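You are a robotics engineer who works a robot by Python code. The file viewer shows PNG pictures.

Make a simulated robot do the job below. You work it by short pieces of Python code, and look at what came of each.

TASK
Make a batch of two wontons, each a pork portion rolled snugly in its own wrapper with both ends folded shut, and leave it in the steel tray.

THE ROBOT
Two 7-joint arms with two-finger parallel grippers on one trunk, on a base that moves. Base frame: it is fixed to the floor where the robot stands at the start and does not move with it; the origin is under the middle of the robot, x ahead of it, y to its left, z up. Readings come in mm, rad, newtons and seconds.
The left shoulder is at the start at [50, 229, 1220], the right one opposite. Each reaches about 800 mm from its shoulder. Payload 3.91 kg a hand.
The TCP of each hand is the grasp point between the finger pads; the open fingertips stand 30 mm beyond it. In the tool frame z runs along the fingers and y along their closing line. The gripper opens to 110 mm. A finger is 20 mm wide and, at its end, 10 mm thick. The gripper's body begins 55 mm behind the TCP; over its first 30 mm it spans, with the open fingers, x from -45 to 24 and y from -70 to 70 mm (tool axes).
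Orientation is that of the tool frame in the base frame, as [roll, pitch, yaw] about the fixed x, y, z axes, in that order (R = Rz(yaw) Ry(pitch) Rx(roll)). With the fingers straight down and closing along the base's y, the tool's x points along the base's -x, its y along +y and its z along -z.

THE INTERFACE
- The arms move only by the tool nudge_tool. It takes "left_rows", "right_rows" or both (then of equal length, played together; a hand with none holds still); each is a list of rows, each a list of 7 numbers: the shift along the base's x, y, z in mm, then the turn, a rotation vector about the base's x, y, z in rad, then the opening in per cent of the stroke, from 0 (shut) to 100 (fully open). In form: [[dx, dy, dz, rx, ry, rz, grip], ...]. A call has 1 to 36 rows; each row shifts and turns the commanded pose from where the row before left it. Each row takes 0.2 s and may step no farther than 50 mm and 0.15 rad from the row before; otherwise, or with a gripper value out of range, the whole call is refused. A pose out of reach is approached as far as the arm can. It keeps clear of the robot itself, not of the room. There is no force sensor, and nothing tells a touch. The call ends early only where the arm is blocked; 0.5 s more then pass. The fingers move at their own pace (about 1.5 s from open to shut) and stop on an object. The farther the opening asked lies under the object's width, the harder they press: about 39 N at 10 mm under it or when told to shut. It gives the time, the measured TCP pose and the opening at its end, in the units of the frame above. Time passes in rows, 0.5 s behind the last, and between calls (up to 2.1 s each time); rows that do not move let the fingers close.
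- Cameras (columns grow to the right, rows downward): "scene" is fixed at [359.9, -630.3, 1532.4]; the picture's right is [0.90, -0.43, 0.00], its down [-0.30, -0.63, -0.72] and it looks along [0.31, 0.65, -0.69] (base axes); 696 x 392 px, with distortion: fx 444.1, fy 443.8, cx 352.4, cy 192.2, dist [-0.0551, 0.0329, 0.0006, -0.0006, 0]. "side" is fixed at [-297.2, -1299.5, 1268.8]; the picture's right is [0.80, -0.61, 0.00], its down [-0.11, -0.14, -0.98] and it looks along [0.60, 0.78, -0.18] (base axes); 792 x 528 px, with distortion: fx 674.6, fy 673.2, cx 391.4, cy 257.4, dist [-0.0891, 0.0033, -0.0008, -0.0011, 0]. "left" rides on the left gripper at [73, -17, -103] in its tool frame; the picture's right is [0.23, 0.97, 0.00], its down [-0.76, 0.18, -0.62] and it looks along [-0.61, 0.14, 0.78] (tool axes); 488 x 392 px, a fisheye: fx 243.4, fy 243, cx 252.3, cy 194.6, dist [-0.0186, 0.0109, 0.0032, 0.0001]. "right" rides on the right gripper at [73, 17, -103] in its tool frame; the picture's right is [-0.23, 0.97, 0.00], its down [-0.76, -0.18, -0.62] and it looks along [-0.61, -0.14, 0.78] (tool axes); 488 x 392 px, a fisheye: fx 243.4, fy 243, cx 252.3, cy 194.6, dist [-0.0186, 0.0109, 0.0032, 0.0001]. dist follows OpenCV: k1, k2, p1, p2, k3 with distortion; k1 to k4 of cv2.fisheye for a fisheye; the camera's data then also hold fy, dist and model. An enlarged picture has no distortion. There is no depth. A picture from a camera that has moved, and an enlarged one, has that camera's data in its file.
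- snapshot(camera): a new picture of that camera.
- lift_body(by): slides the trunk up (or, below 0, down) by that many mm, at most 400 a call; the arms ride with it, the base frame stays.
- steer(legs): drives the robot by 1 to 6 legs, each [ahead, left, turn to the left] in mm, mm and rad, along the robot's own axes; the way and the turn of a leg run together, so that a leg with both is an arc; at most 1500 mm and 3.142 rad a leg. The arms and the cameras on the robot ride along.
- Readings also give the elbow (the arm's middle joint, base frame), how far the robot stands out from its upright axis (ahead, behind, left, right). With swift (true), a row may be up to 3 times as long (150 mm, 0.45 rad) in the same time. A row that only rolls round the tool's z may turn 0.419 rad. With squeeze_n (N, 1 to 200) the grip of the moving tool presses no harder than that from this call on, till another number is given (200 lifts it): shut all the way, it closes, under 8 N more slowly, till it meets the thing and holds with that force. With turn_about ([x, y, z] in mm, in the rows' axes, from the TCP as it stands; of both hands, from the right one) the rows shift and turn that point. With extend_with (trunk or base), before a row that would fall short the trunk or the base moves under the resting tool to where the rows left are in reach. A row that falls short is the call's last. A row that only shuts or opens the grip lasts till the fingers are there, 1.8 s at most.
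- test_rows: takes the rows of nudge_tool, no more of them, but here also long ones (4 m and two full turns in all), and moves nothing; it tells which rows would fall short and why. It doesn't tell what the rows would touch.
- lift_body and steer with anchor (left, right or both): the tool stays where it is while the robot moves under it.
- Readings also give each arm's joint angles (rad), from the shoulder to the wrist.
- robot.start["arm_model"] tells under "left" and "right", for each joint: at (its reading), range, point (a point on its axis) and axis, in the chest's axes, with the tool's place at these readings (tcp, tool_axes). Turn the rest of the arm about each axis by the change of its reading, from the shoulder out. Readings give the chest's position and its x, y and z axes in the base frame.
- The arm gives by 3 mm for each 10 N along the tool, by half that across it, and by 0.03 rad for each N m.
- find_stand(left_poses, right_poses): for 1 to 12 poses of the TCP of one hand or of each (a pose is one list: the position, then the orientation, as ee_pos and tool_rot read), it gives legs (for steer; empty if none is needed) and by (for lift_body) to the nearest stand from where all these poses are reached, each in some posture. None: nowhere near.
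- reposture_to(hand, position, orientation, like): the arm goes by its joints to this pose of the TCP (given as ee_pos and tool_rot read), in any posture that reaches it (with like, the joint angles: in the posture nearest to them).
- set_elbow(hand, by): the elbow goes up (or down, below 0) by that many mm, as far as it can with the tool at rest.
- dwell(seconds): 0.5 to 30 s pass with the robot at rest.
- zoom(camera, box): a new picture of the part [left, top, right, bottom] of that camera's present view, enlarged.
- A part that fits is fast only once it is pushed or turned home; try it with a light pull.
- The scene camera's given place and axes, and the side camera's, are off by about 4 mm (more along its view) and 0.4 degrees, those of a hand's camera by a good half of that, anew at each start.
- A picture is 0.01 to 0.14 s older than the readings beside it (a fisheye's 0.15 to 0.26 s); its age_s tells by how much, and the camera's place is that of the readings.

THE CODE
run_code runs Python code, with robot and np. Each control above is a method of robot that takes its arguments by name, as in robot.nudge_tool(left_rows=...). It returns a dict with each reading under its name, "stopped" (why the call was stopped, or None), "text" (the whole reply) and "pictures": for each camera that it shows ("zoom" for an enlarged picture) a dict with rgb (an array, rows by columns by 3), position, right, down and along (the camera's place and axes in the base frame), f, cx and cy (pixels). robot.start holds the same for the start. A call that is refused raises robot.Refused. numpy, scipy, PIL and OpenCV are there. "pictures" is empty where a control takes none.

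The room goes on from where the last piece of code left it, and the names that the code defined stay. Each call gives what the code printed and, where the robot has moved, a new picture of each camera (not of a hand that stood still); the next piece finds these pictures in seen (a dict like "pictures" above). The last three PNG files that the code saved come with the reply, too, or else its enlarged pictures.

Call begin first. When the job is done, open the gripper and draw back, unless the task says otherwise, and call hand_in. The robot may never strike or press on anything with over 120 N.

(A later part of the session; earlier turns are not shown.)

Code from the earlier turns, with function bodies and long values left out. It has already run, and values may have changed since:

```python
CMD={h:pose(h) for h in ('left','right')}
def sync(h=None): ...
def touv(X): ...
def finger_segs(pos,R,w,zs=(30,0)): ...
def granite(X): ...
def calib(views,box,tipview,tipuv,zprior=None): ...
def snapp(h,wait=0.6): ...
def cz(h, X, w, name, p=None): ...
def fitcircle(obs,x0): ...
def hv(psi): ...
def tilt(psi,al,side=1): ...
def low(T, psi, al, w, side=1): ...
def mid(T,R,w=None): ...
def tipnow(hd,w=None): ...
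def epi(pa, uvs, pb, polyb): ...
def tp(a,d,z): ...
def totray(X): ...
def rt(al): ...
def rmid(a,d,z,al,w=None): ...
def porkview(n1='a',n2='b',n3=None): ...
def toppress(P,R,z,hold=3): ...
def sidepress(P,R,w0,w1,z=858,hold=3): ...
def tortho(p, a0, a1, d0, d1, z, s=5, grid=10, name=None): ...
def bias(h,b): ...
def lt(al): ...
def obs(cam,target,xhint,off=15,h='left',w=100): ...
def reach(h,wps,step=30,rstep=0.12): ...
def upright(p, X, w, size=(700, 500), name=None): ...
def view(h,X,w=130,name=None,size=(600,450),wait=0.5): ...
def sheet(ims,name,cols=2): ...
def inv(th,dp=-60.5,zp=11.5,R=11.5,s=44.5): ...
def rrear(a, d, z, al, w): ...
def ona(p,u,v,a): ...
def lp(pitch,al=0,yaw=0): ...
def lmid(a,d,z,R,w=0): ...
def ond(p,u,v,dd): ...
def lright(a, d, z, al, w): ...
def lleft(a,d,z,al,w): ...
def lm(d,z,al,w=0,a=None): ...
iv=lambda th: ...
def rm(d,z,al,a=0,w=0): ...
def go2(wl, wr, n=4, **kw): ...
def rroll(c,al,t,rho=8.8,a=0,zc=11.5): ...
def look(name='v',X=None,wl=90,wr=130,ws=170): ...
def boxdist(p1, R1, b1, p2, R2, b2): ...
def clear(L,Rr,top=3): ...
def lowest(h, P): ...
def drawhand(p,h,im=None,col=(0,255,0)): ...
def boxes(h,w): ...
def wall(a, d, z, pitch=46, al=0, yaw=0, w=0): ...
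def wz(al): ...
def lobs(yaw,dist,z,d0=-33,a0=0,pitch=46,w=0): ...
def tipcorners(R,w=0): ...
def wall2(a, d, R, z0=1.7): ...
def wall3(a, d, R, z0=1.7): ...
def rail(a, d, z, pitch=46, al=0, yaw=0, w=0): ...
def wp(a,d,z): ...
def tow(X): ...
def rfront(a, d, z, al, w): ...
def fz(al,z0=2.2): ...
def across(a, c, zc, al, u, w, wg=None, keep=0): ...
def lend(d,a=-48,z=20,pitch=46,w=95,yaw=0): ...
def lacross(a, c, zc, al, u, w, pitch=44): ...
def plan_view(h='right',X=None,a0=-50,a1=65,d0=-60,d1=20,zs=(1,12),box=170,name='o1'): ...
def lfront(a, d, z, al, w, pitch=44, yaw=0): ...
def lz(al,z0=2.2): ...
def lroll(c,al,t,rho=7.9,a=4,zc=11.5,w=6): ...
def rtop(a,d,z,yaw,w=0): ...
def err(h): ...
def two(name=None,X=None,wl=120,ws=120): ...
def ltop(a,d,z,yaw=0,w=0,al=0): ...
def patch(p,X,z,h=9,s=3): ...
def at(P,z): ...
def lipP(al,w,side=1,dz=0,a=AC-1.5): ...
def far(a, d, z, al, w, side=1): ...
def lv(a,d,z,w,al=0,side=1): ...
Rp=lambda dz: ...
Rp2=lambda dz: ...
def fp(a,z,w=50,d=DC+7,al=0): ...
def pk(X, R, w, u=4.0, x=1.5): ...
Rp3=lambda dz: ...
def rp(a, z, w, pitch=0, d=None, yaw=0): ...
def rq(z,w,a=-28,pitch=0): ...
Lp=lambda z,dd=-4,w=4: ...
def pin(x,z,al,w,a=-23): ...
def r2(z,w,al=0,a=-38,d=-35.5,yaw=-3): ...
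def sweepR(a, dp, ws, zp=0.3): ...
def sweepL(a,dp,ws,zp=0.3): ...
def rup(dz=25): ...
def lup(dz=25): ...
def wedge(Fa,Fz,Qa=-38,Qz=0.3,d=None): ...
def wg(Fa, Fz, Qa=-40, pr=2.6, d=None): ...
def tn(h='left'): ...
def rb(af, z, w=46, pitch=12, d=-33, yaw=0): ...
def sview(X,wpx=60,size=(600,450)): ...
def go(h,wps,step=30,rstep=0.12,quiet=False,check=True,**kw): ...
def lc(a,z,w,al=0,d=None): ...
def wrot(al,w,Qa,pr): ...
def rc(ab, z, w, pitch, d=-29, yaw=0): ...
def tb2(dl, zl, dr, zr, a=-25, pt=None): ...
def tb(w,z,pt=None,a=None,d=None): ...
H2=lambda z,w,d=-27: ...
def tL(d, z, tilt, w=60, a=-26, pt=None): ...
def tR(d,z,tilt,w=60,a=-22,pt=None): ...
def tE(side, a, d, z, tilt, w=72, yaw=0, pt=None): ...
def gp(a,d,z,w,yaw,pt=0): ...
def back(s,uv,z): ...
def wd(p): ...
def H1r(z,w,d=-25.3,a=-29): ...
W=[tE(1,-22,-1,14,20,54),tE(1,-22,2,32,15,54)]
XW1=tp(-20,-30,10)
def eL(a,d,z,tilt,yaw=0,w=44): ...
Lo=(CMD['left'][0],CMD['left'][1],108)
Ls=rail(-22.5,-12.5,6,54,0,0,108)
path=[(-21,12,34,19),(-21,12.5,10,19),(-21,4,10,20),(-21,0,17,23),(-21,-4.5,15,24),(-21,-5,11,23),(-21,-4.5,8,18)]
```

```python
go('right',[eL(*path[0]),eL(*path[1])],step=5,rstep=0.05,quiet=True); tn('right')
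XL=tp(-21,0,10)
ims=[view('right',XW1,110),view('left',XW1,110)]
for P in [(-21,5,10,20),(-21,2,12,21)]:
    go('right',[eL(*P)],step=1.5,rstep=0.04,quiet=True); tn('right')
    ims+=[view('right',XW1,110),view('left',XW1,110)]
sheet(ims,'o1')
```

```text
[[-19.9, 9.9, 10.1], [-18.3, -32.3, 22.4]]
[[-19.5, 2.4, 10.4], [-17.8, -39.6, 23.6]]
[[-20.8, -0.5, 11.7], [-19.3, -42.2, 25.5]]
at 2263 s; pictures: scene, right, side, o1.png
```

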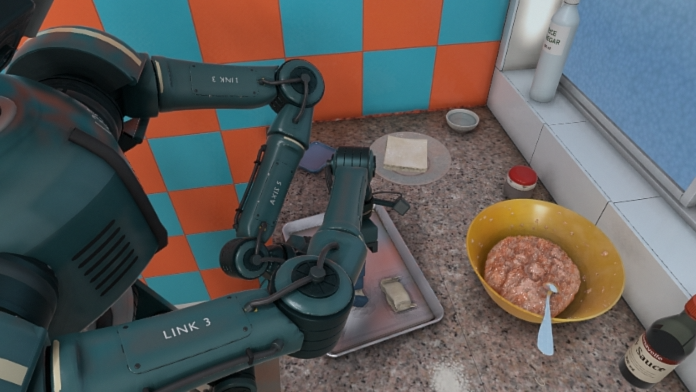

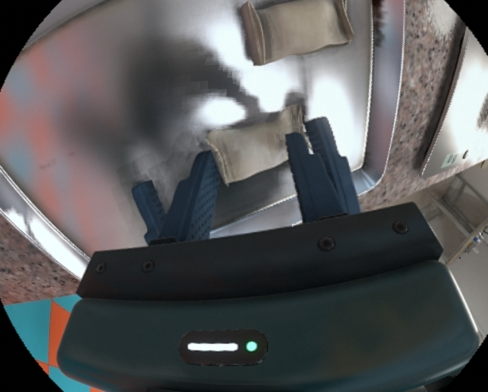

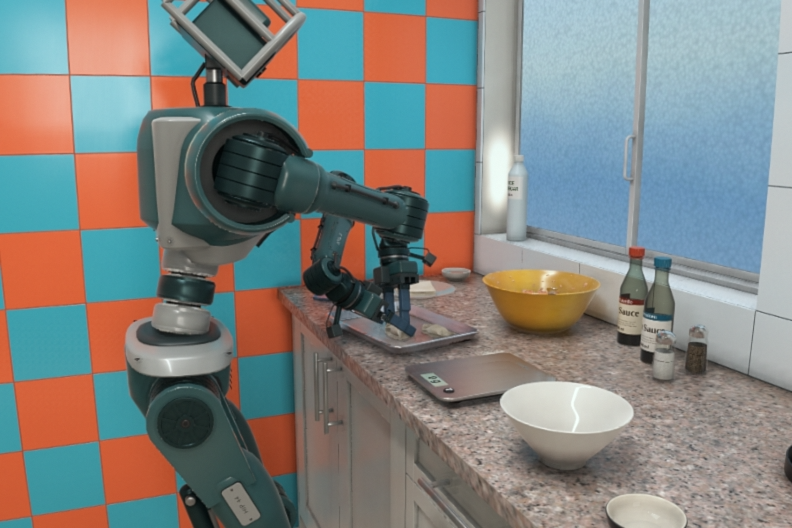

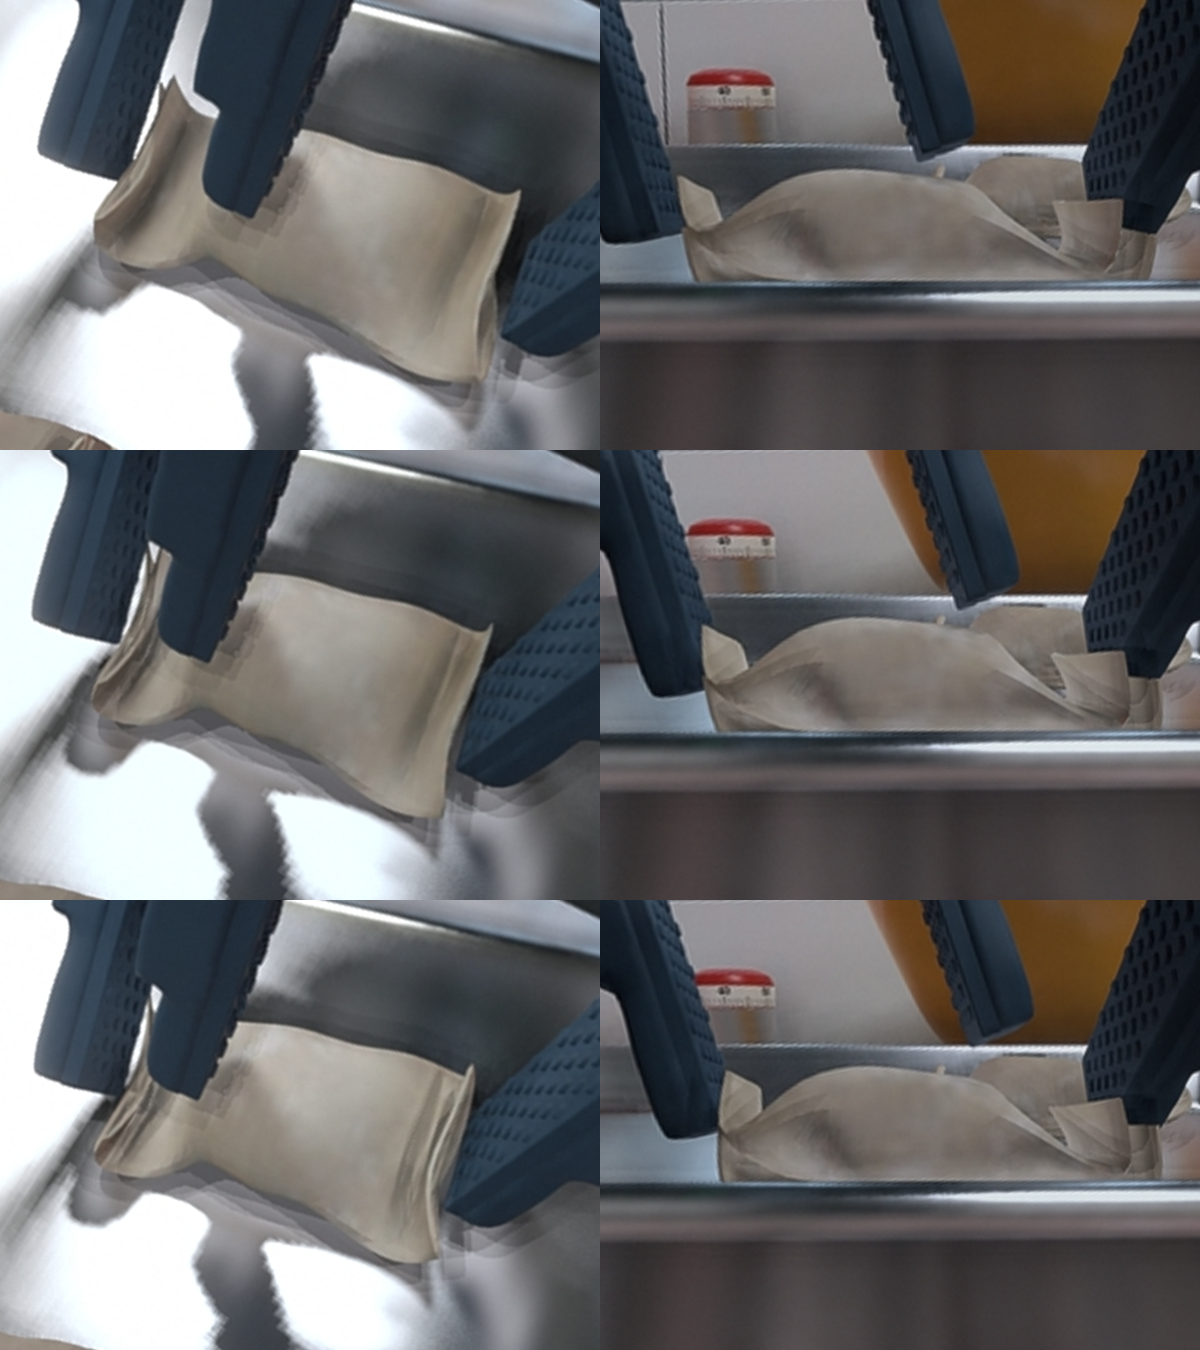

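```python
go('right',[eL(-21,11,12,20),eL(-21,11,38,18)],step=4,rstep=0.04,quiet=True)
go('left',[rail(-22.5,-17,6,54,0,0,108),rail(-24,-17,30,54,0,0,108)],step=4,quiet=True)
go('left',[rail(-70,-17,38,53,0,0,108),rail(-125,-10,60,48,0,0,108)],step=15)
go('right',[gp(-20,-30,44,96,0,3)],step=10,rstep=0.06)
z=plan_view('right',a0=-55,a1=15,d0=-85,d1=15,zs=(4,14),box=190,name='o2')
Lo=(CMD['left'][0],CMD['left'][1],108)
W=[gp(-20,-30,4,64,0),gp(-18,-18,4,64,45),gp(-18,-8,4,64,90)]
print(reach('right',W,20,0.12),[clear(Lo,(w[0],w[1],90),1) for w in W])
```

```text
Traceback (most recent call last):
  File "code389", line 3, in <module>
    go('left',[rail(-70,-17,38,53,0,0,108),rail(-125,-10,60,48,0,0,108)],step=15)
    ~~^^^^^^^^^^^^^^^^^^^^^^^^^^^^^^^^^^^^^^^^^^^^^^^^^^^^^^^^^^^^^^^^^^^^^^^^^^^
  File "code277", line 6, in go
    if not ok: raise RuntimeError(t)
               ^^^^^^^^^^^^^^^^^^^^^
RuntimeError: left hand would fall short: row 7, 8 (row 7: the arm would meet the robot's body; short by 8.0 mm and 0.017 rad; the last pose is in reach with the trunk moved by 50.0 mm; with extend_with the robot looks for a place from which the rows are in reach)
at 2268 s; pictures: scene, right, left, side
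```

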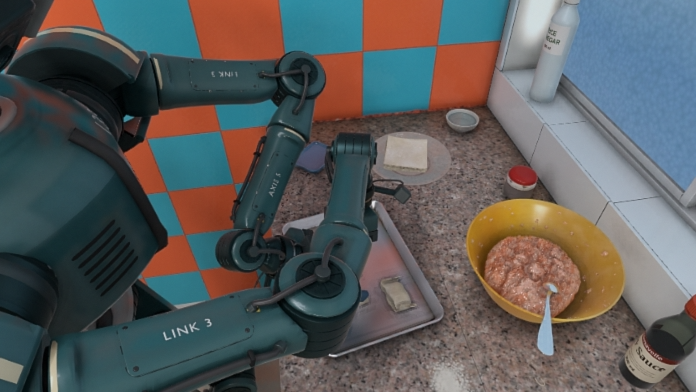

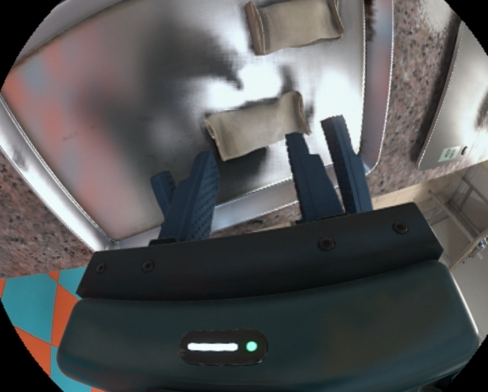

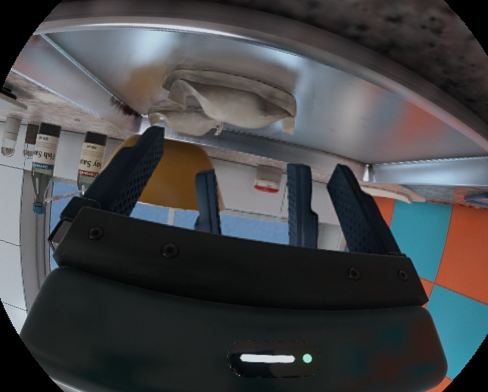

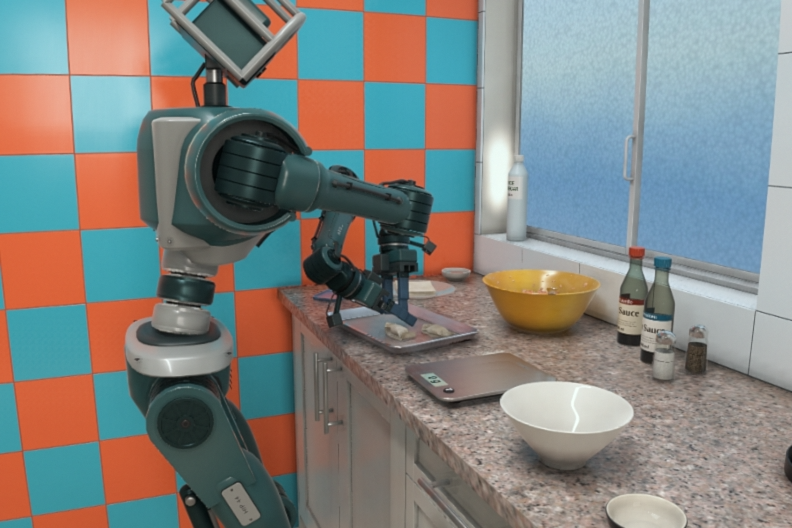

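```python
go('left',[rail(-70,-17,38,53,0,0,108),rail(-105,-10,48,48,0,0,108)],step=15)
go('right',[gp(-20,-30,44,96,0,3)],step=10,rstep=0.06)
z=plan_view('right',a0=-55,a1=15,d0=-85,d1=15,zs=(4,14),box=190,name='o2')
Lo=(CMD['left'][0],CMD['left'][1],108)
W=[gp(-20,-30,4,64,0),gp(-16,-18,4,64,45),gp(-14,-8,4,64,90)]
print(reach('right',W,20,0.12),[clear(Lo,(w[0],w[1],90),1) for w in W])
```

```text
left pos [ 460.6 -186.2  926.9] err [ 3.949  2.281 -0.234] rerr [-0.005  0.002 -0.006] w 107.9 q [ 1.31  0.26 -2.13  2.38  0.39 -2.01  2.4 ] elb [551.3, 1.1, 1129.5]
right pos [ 554.  -217.5  924. ] err [-5.22  -0.283 -2.559] rerr [ 0.039 -0.012 -0.014] w 95.8 q [ 1.26  0.02 -1.53  1.44 -1.83  1.53  1.22] elb [413.8, -484.0, 1126.7]
cam [ 56. -55. 169.]
(True, 'every row is in reach') [[(40.1, 'tipB', 'box')], [(39.6, 'tipA', 'fB')], [(38.7, 'tipA', 'body')]]
at 2272 s; pictures: scene, right, left, side, o2.png
```

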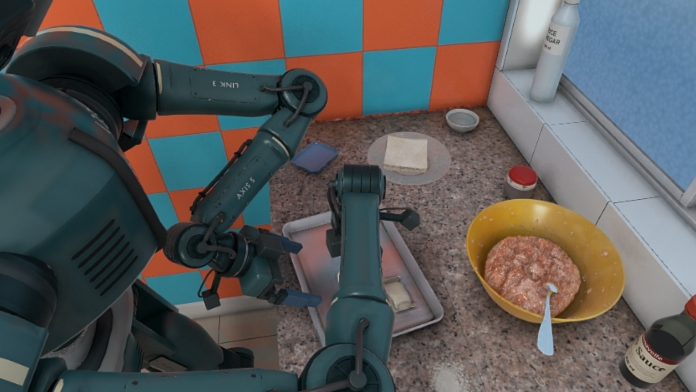

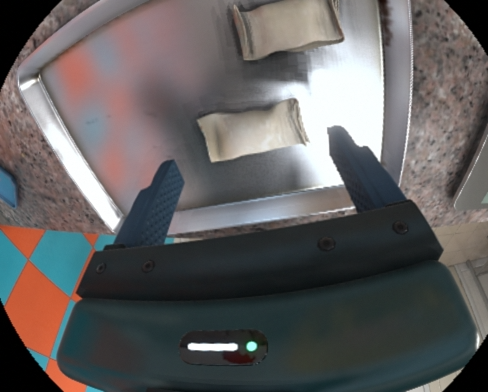

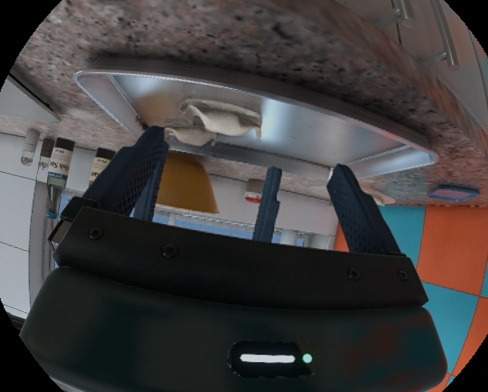

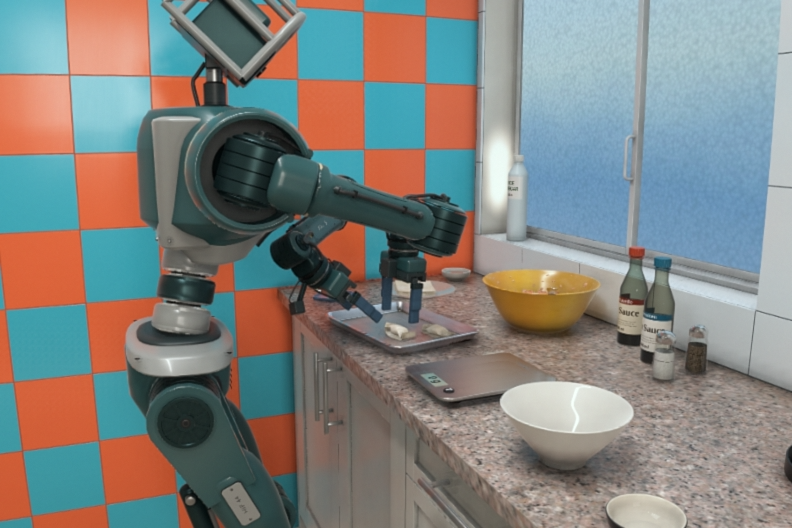

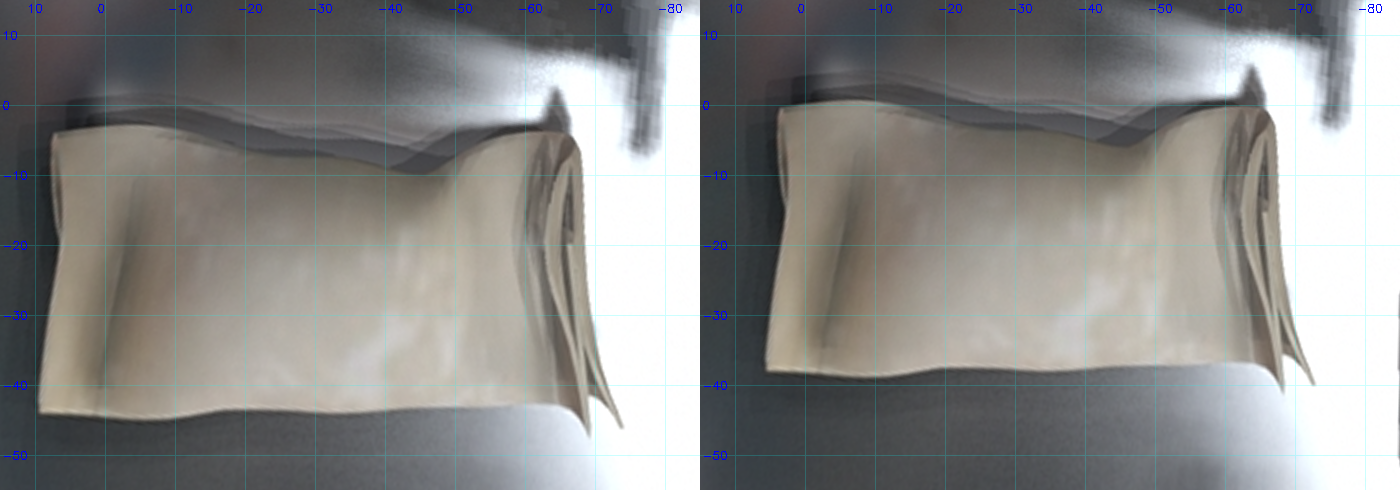

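```python
robot.dwell(seconds=0.5)
sync('right')
def gq(a,d,z,w,yaw,pt=0): return rp(a,z,w,pt,d,yaw)
go('right',[gq(-20,-32,30,90,1)],step=6,rstep=0.03); tn('right')
go('right',[gq(-20,-32,3.5,90,1)],step=6); tn('right')
```

```text
right pos [ 555.7 -219.3  912.2] err [ 0.149 -0.968  0.2  ] rerr [ 0.006 -0.     0.003] w 90.0 q [ 1.25  0.01 -1.57  1.44 -1.88  1.52  1.2 ] elb [414.3, -485.4, 1122.9]
[[-20.7, 12.2, 30.5], [-18.9, -77.8, 29.9]]
right pos [ 556.5 -219.3  884.7] err [ 0.949 -0.968 -0.8  ] rerr [0.006 0.001 0.003] w 90.0 q [ 1.21  0.01 -1.6   1.4  -1.92  1.47  1.19] elb [411.7, -482.8, 1112.2]
[[-19.9, 12.3, 3.0], [-18.1, -77.7, 2.4]]
at 2275 s; pictures: scene, right, side
```

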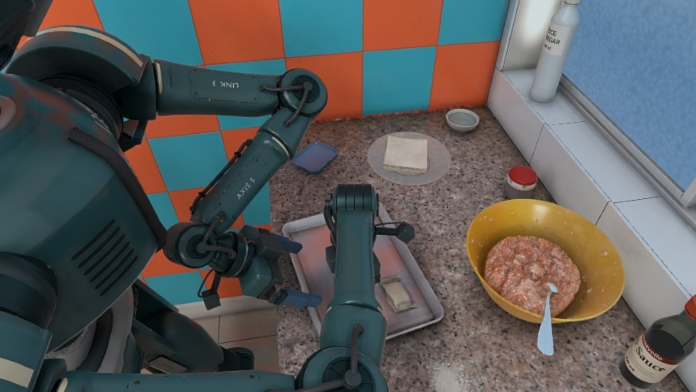

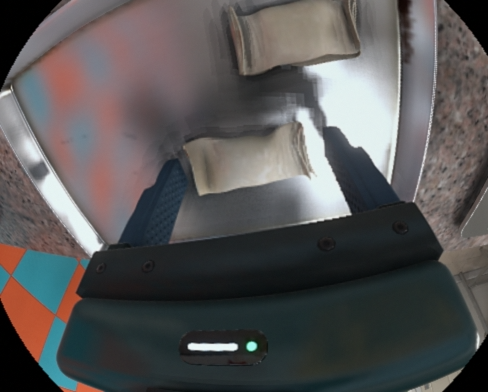

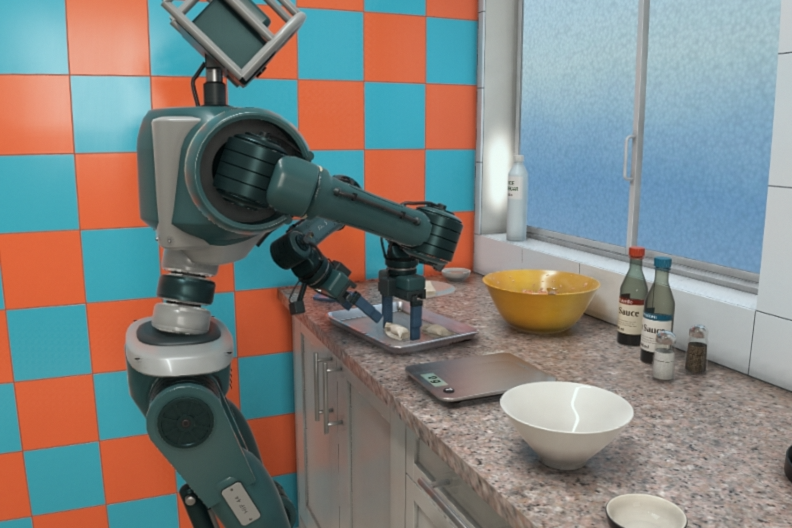

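```python
go('right',[gq(-20,-32,3.5,76,1)],quiet=True)
go('right',[gq(-20,-32,3.5,69,1)],quiet=True)
go('right',[gq(-20,-32,3.5,64,1)],quiet=True); tn('right')
go('right',[gq(-19,-18,4,None,45)],step=3,rstep=0.04,quiet=True); tn('right')
i0=view('right',tp(-19,-18,10),110)
go('right',[gq(-18,-5,4,None,90)],step=3,rstep=0.04); tn('right')
XW1=tp(-18,-5,10)
sheet([i0,view('right',XW1,110),view('left',XW1,110),sview(XW1,70)],'o1')
```

```text
[[-19.7, -0.7, 3.0], [-18.4, -64.5, 2.6]]
[[-41.3, 3.4, 2.7], [3.8, -41.7, 2.7]]
right pos [ 559.  -193.6  885.4] err [-0.663 -2.028 -0.6  ] rerr [-0.002  0.003 -0.001] w 63.8 q [ 1.3  -0.09 -1.72  1.31 -1.8   1.39 -0.33] elb [425.8, -452.1, 1135.1]
[[-50.5, -7.1, 3.5], [13.3, -7.2, 3.3]]
at 2287 s; pictures: scene, right, side, o1.png
```

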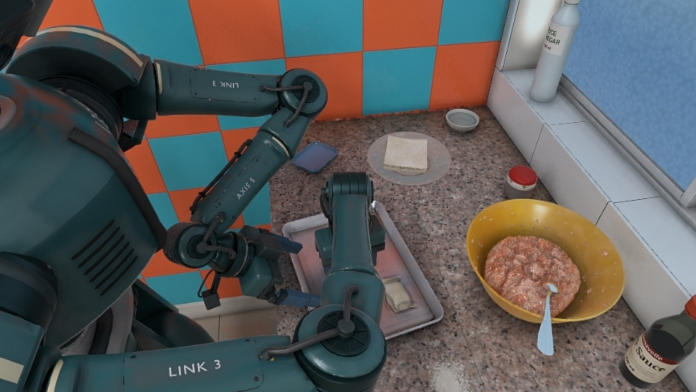

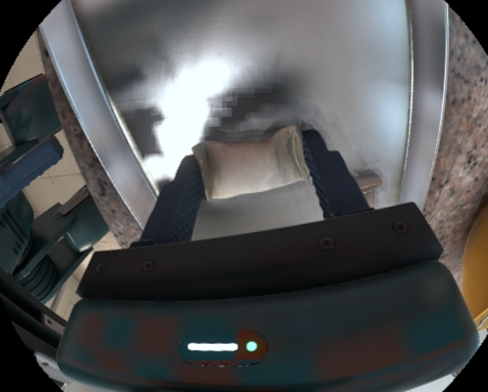

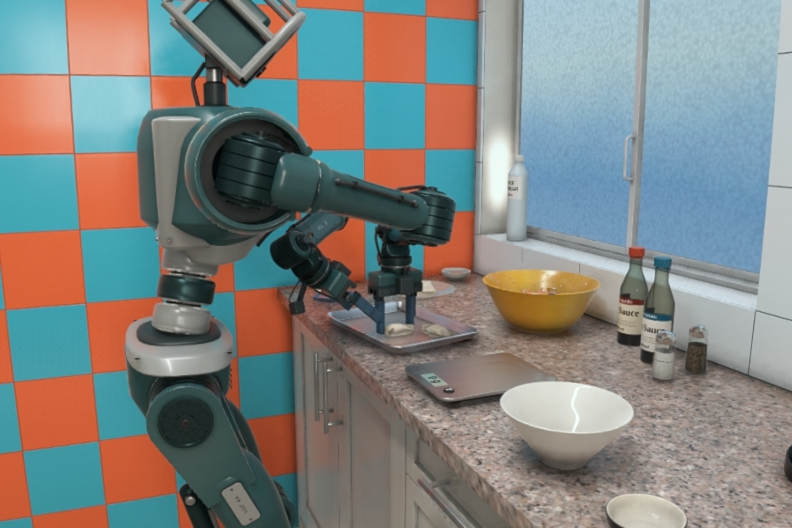

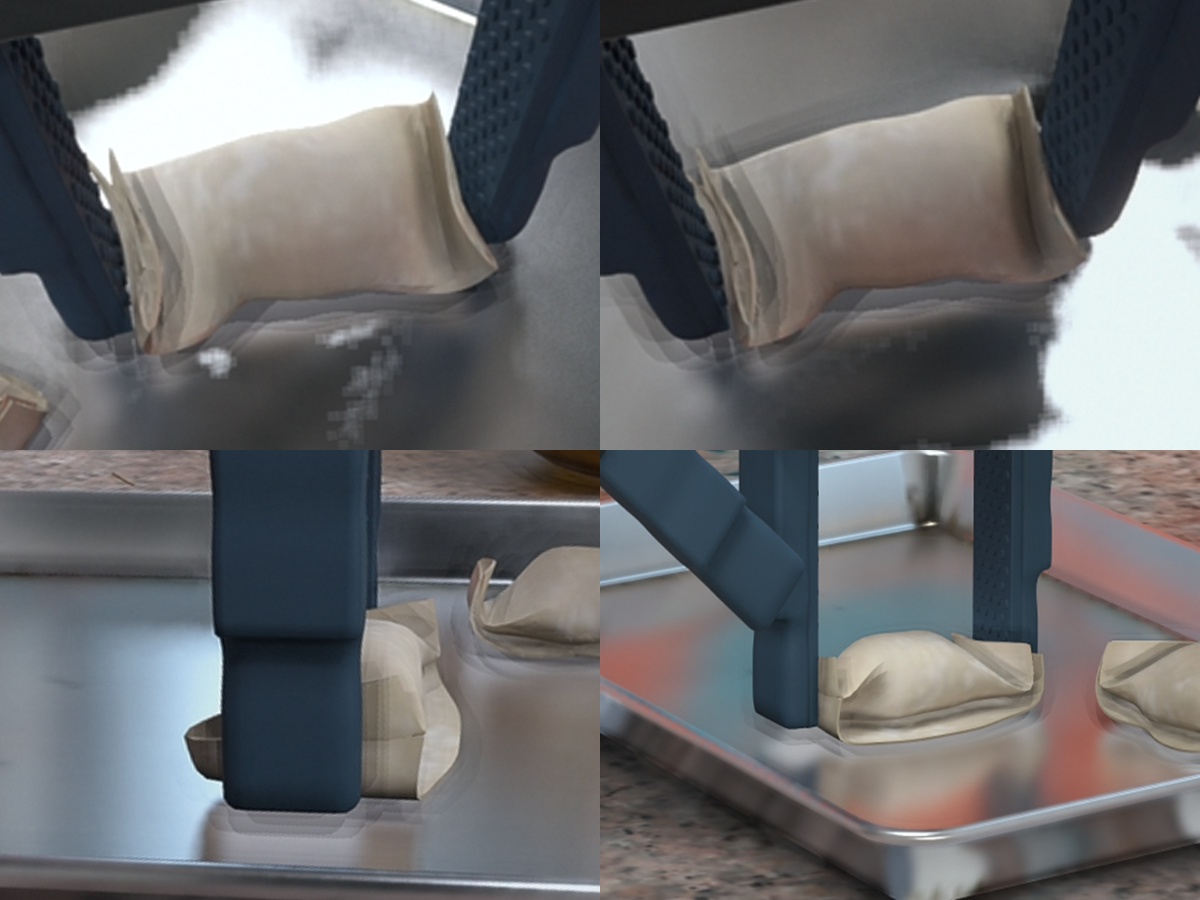

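```python
go('right',[gq(-18,-5,4,88,90)],quiet=True)
go('right',[gq(-18,-5,42,88,90)],step=6,quiet=True)
go('right',[gq(-30,-5,48,100,0)],step=10,rstep=0.12); 
z=plan_view('right',a0=-70,a1=30,d0=-45,d1=30,zs=(4,14),box=200,name='o2')
sheet([view('left',XW1,80),sview(XW1,55)],'o1')
```

```text
right pos [ 545.9 -192.2  928.4] err [-1.8   -1.569 -1.6  ] rerr [0.007 0.001 0.001] w 100.0 q [ 1.28 -0.05 -1.57  1.44 -1.86  1.54  1.28] elb [419.8, -468.3, 1128.3]
cam [ 42. -26. 179.]
at 2293 s; pictures: scene, right, side, o2.png, o1.png
```

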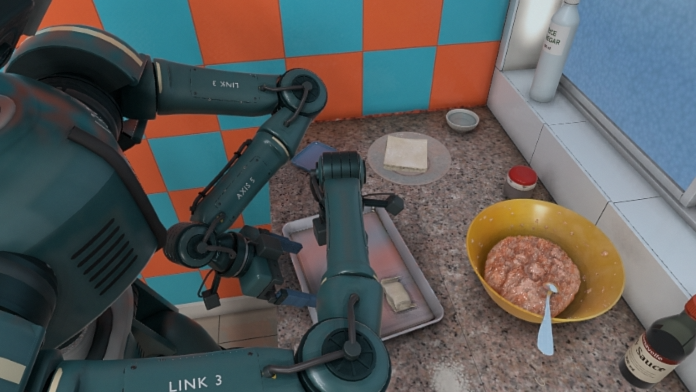

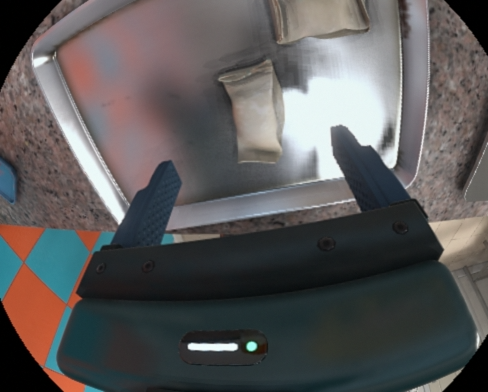

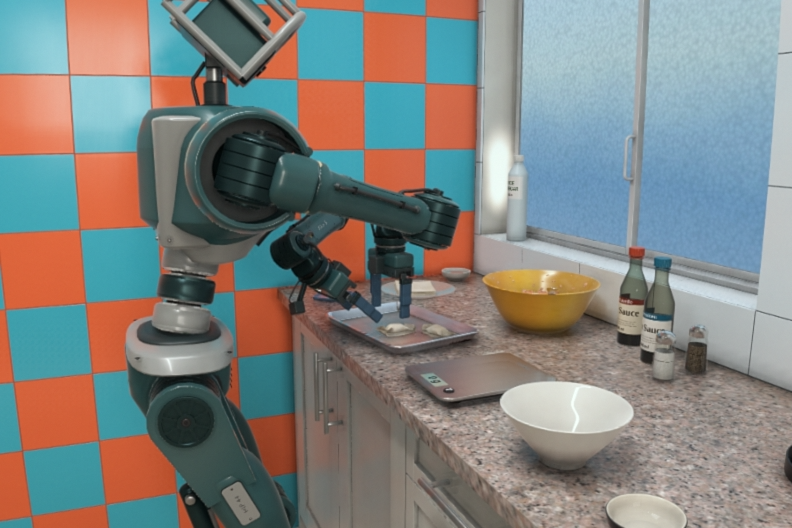

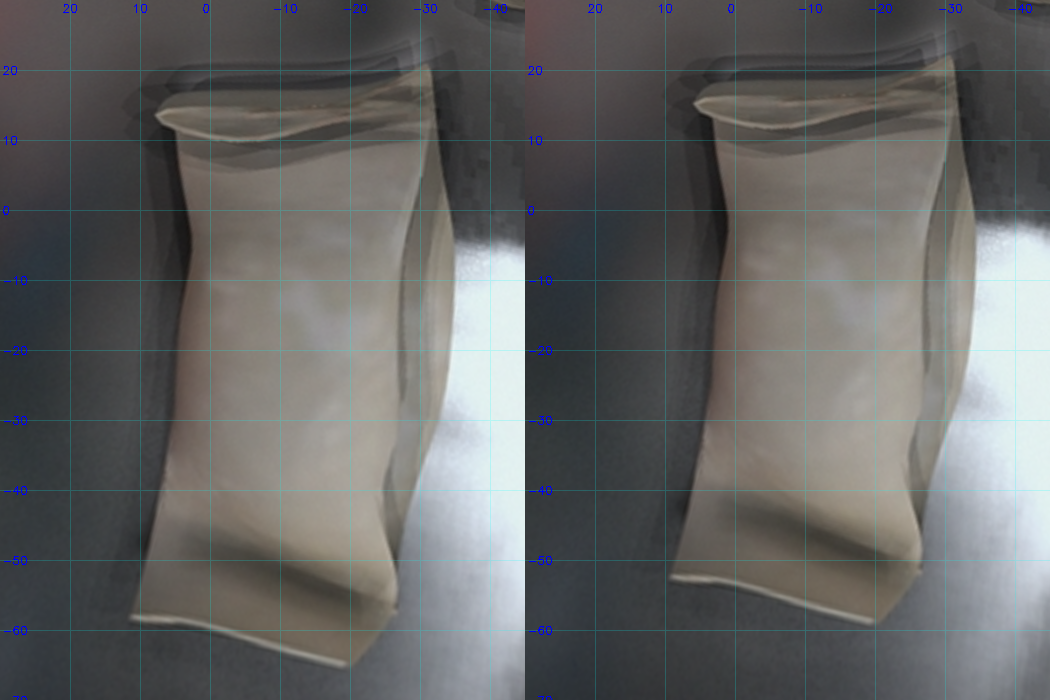

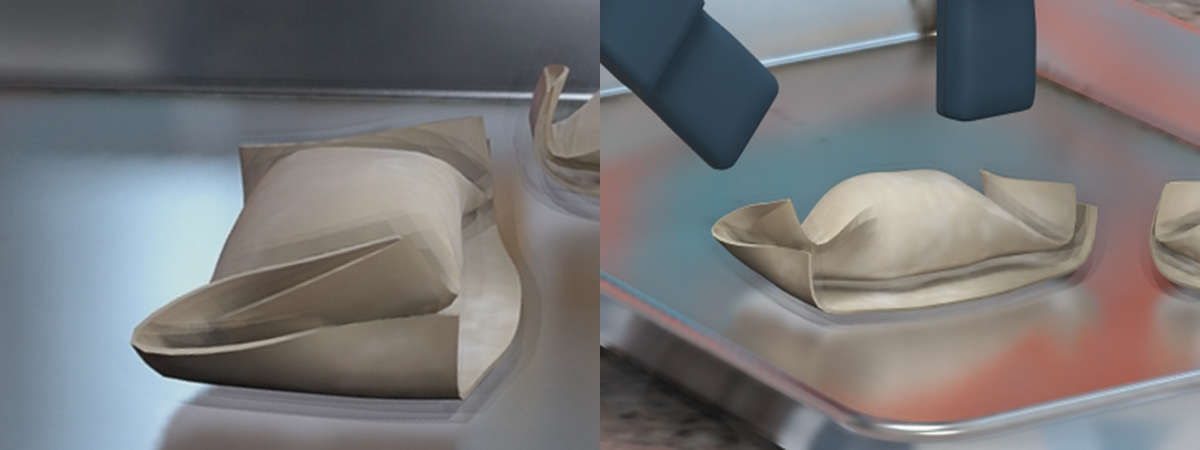

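```python
def RS(ab,z,pitch=27,d=-11,w=13): return rc(ab+1,z+1,w,pitch,d+1.5)
def LP(a,z,pitch,d=-8.5,w=13): return rail(a-3.5,d-2,z,pitch,0,0,w)
Wr=[RS(42,36),RS(38,3),RS(34,3),RS(22,3,20)]
Wl=[LP(-80,30,44),LP(-72,3,42),LP(-55,2.5,42),LP(-58,2.5,18)]
print(reach('right',Wr,15,0.08)); print(reach('left',Wl,15,0.08))
print(clear(Wl[3],Wr[2],2),clear(Wl[3],Wr[3],2),clear(Wl[2],Wr[2],1))
print(lowest('left',Wl[1])); print(lowest('right',Wr[1]))
```

```text
(False, 'right hand would fall short: row 6 (row 6: joint 2 at its end (1 is at the shoulder); short by 13.0 mm and 0.07 rad; another posture of the arm reaches the last pose; with extend_with the robot looks for a place from which the rows are in reach)')
(True, 'every row is in reach')
[(58.3, 'box', 'box'), (59.8, 'tipA', 'tipA')] [(34.5, 'box', 'box'), (46.9, 'tipA', 'tipA')] [(56.8, 'tipA', 'tipA')]
[('tipA', [-75.5, -4.0, 3.0]), ('tipB', [-75.5, -27.0, 3.0]), ('fA', [-90.0, -4.0, 16.9]), ('fB', [-90.0, -32.0, 16.9]), ('body', [-143.9, -63.5, 55.8]), ('box', [-108.1, -28.5, 89.3]), ('back', [-188.0, -52.5, 79.3]), ('cam', [-222.5, -43.5, 42.9])]
[('tipA', [39.0, -16.0, 4.0]), ('tipB', [39.0, 7.0, 4.0]), ('fA', [49.4, -16.0, 21.1]), ('fB', [49.4, 12.0, 21.1]), ('body', [91.4, 43.5, 72.7]), ('box', [48.2, 8.5, 95.8]), ('back', [127.9, 32.5, 106.9]), ('cam', [170.6, -10.5, 80.6])]
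at 2293 s; pictures: scene, side
```

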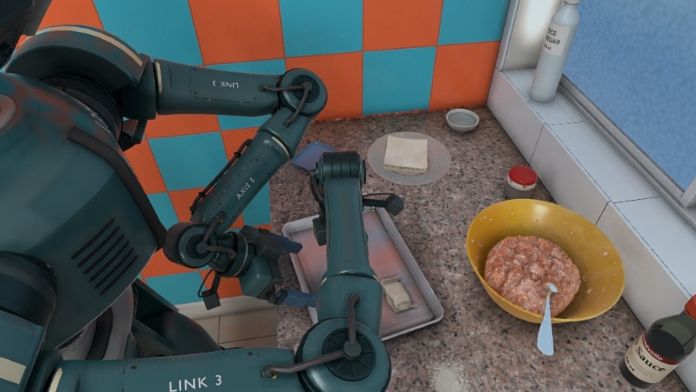

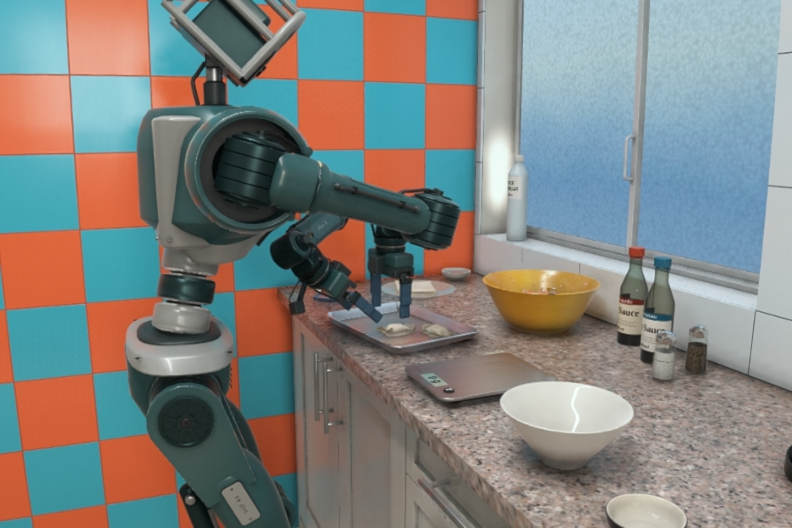

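```python
Wr=[RS(42,36,6),RS(41,2,6),RS(37,2,6)]
print(reach('right',Wr,10,0.08),clear(LP(-58,2.5,18),Wr[2],2))
go('right',[gq(10,-10,48,13,0,3)],step=12,quiet=True)
go('right',Wr[:2],step=8,rstep=0.06,quiet=True); tn('right')
go('right',Wr[2:],step=2,quiet=True); tn('right')
go('left',[rail(-100,-10,48,46,0,0,13)],step=10,quiet=True)
go('left',[LP(-76,30,43),LP(-69,8,42),LP(-68,3,42)],step=6,rstep=0.05); tn('left')
sheet([view('left',tp(-50,-8,8),70),sview(XW1,55),view('right',tp(5,-10,8),90)],'o1')
```

```text
(True, 'every row is in reach') [(27.7, 'box', 'box'), (45.9, 'box', 'back')]
[[33.8, -4.2, 2.1], [33.8, -17.6, 2.0]]
[[30.2, -4.5, 3.1], [30.3, -17.9, 3.0]]
left pos [ 498.4 -189.6  883.1] err [ 5.477  2.237 -0.551] rerr [-0.007  0.005 -0.002] w 13.1 q [ 1.31  0.36 -2.14  2.24  0.38 -1.73  2.31] elb [553.3, 36.8, 1135.3]
[[-59.3, -14.6, 8.8], [-59.2, -1.5, 8.7]]
at 2302 s; pictures: scene, right, left, side, o1.png
```

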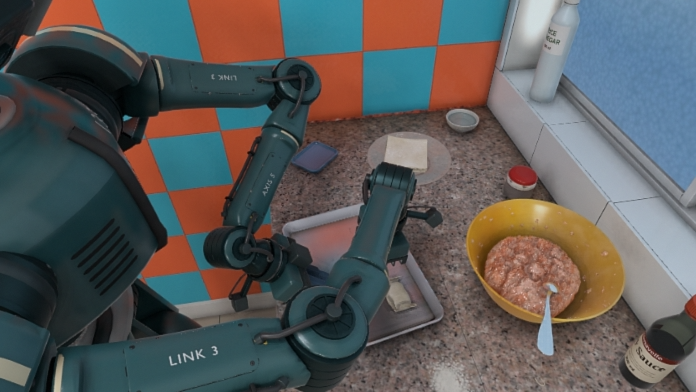

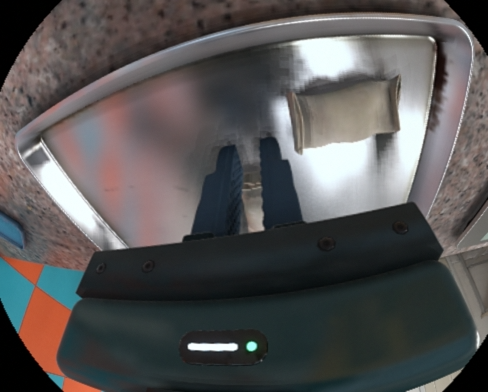

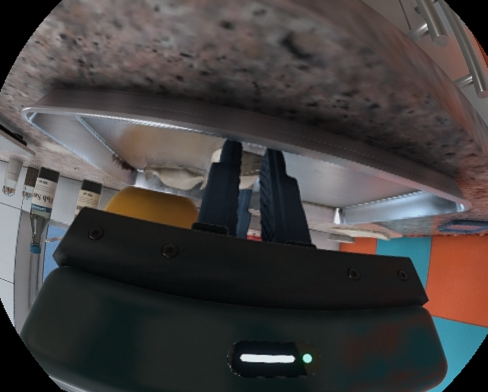

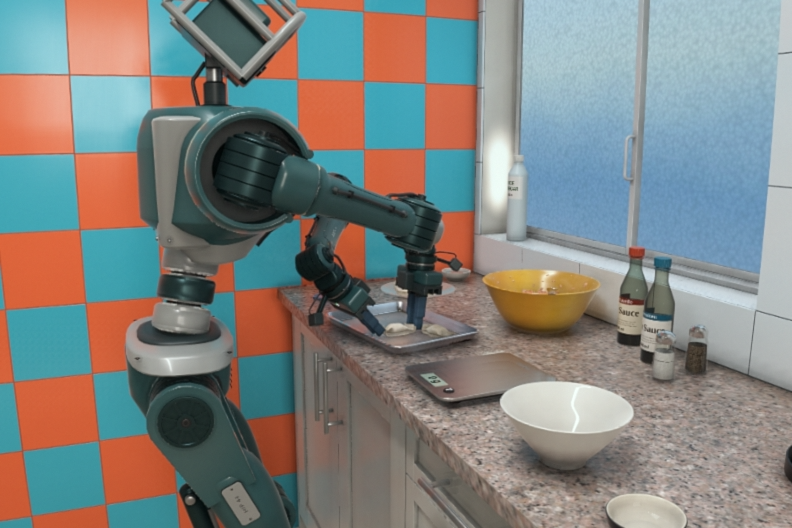

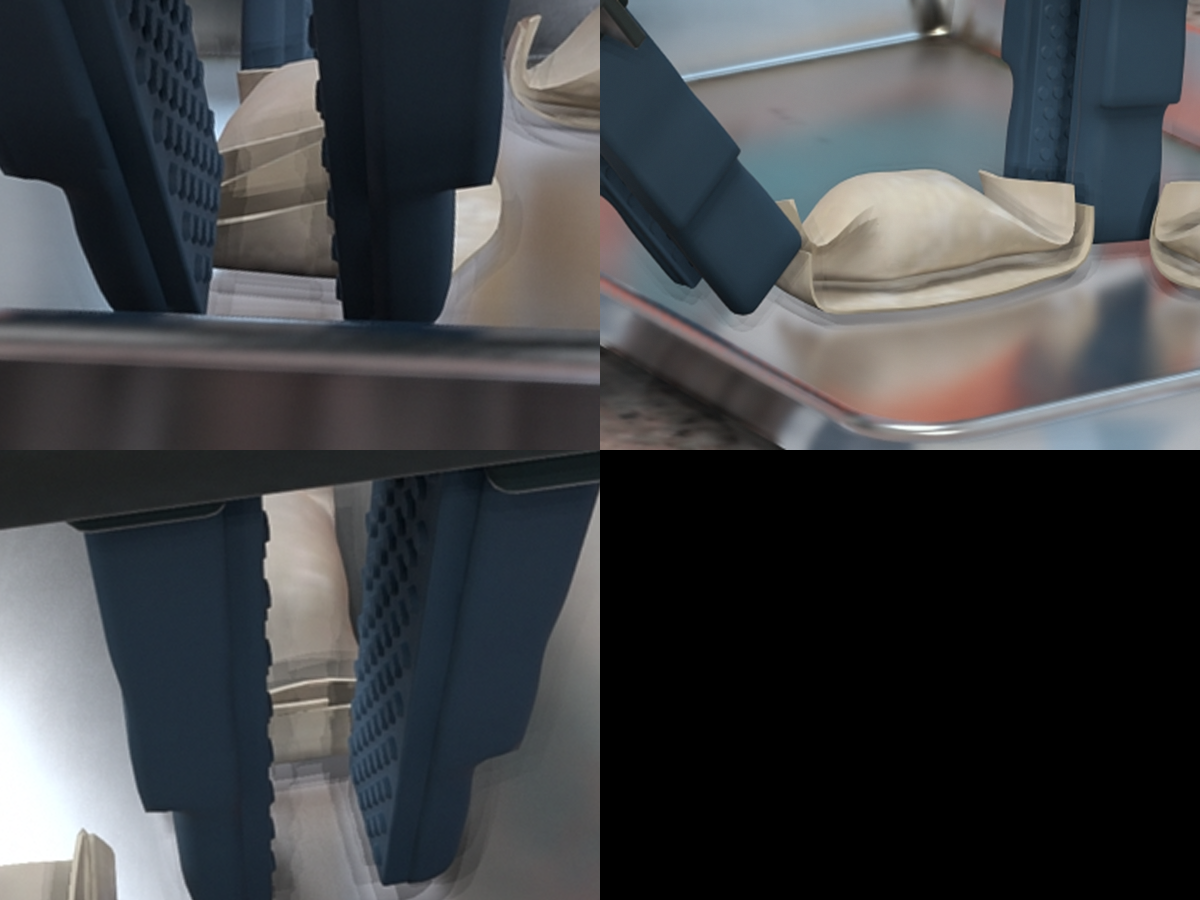

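```python
def LP(a,z,pitch,d=-8.5,w=13): return rail(a-5.2,d-2.3,z+0.4,pitch,0,0,w)
go('right',[RS(34.5,1.6,6)],step=1.5,quiet=True); tn('right')
ims=[]; XN=tp(-45,-10,8)
for P in [(-64,2.4,48),(-59,2.4,48),(-55,2.4,46)]:
    go('left',[LP(*P)],step=1.5,rstep=0.03,quiet=True); tn('left')
    ims+=[view('left',tp(-50,-8,8),70),sview(XN,32)]
sheet(ims,'o1')
```

```text
[[26.7, -4.6, 1.4], [26.7, -18.0, 1.3]]
[[-58.8, -15.2, 10.4], [-58.8, -2.1, 10.3]]
[[-54.5, -15.3, 8.8], [-54.4, -2.2, 8.7]]
[[-49.6, -14.4, 9.4], [-49.6, -1.3, 9.4]]
at 2308 s; pictures: scene, left, side, o1.png
```

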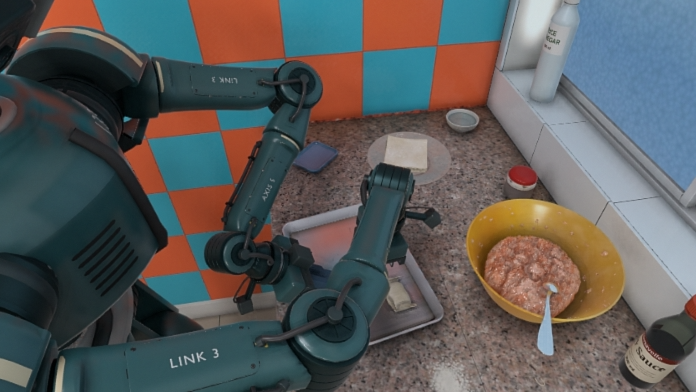

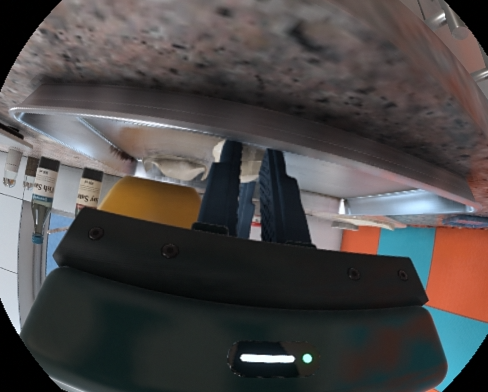

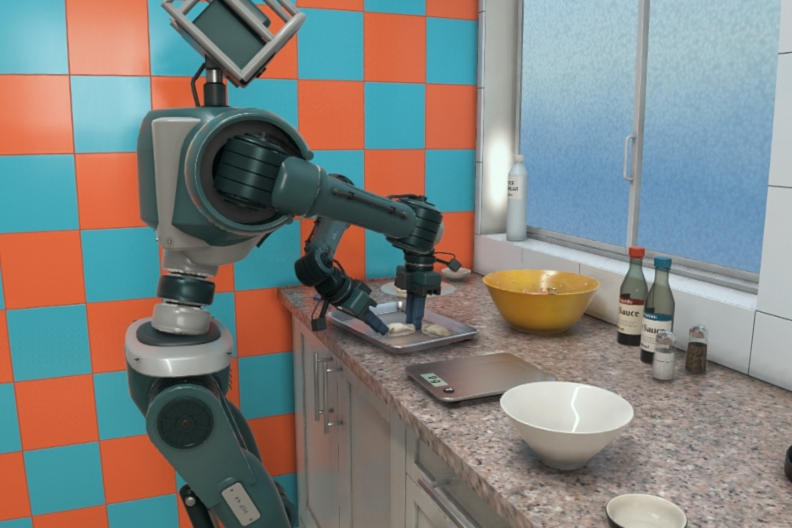

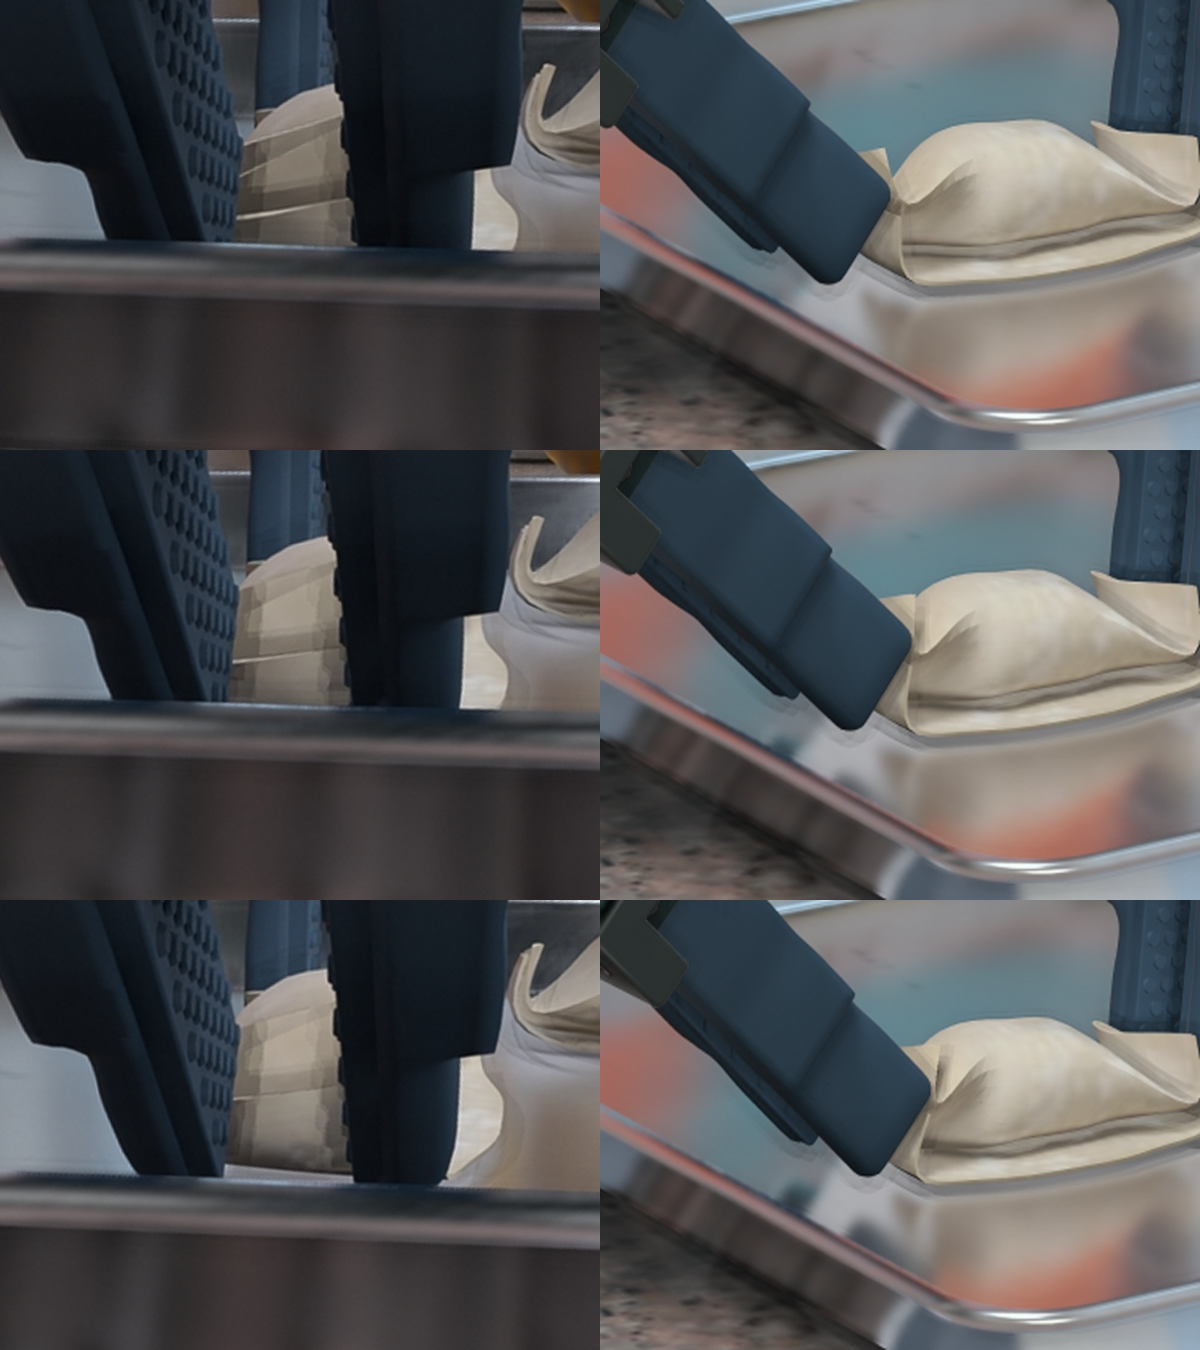

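```python
ims=[]
for P in [(-52,2.4,44),(-52,2.4,35),(-53.5,2.4,27)]:
    go('left',[LP(*P)],step=1.5,rstep=0.03,quiet=True); tn('left')
    ims+=[view('left',tp(-46,-8,8),70),sview(tp(-30,-10,8),42)]
sheet(ims,'o1')
```

```text
[[-46.0, -15.6, 8.7], [-45.9, -2.5, 8.6]]
[[-44.7, -16.6, 8.8], [-44.7, -3.5, 8.7]]
[[-46.5, -14.5, 7.2], [-46.4, -1.4, 7.2]]
at 2314 s; pictures: scene, left, side, o1.png
```

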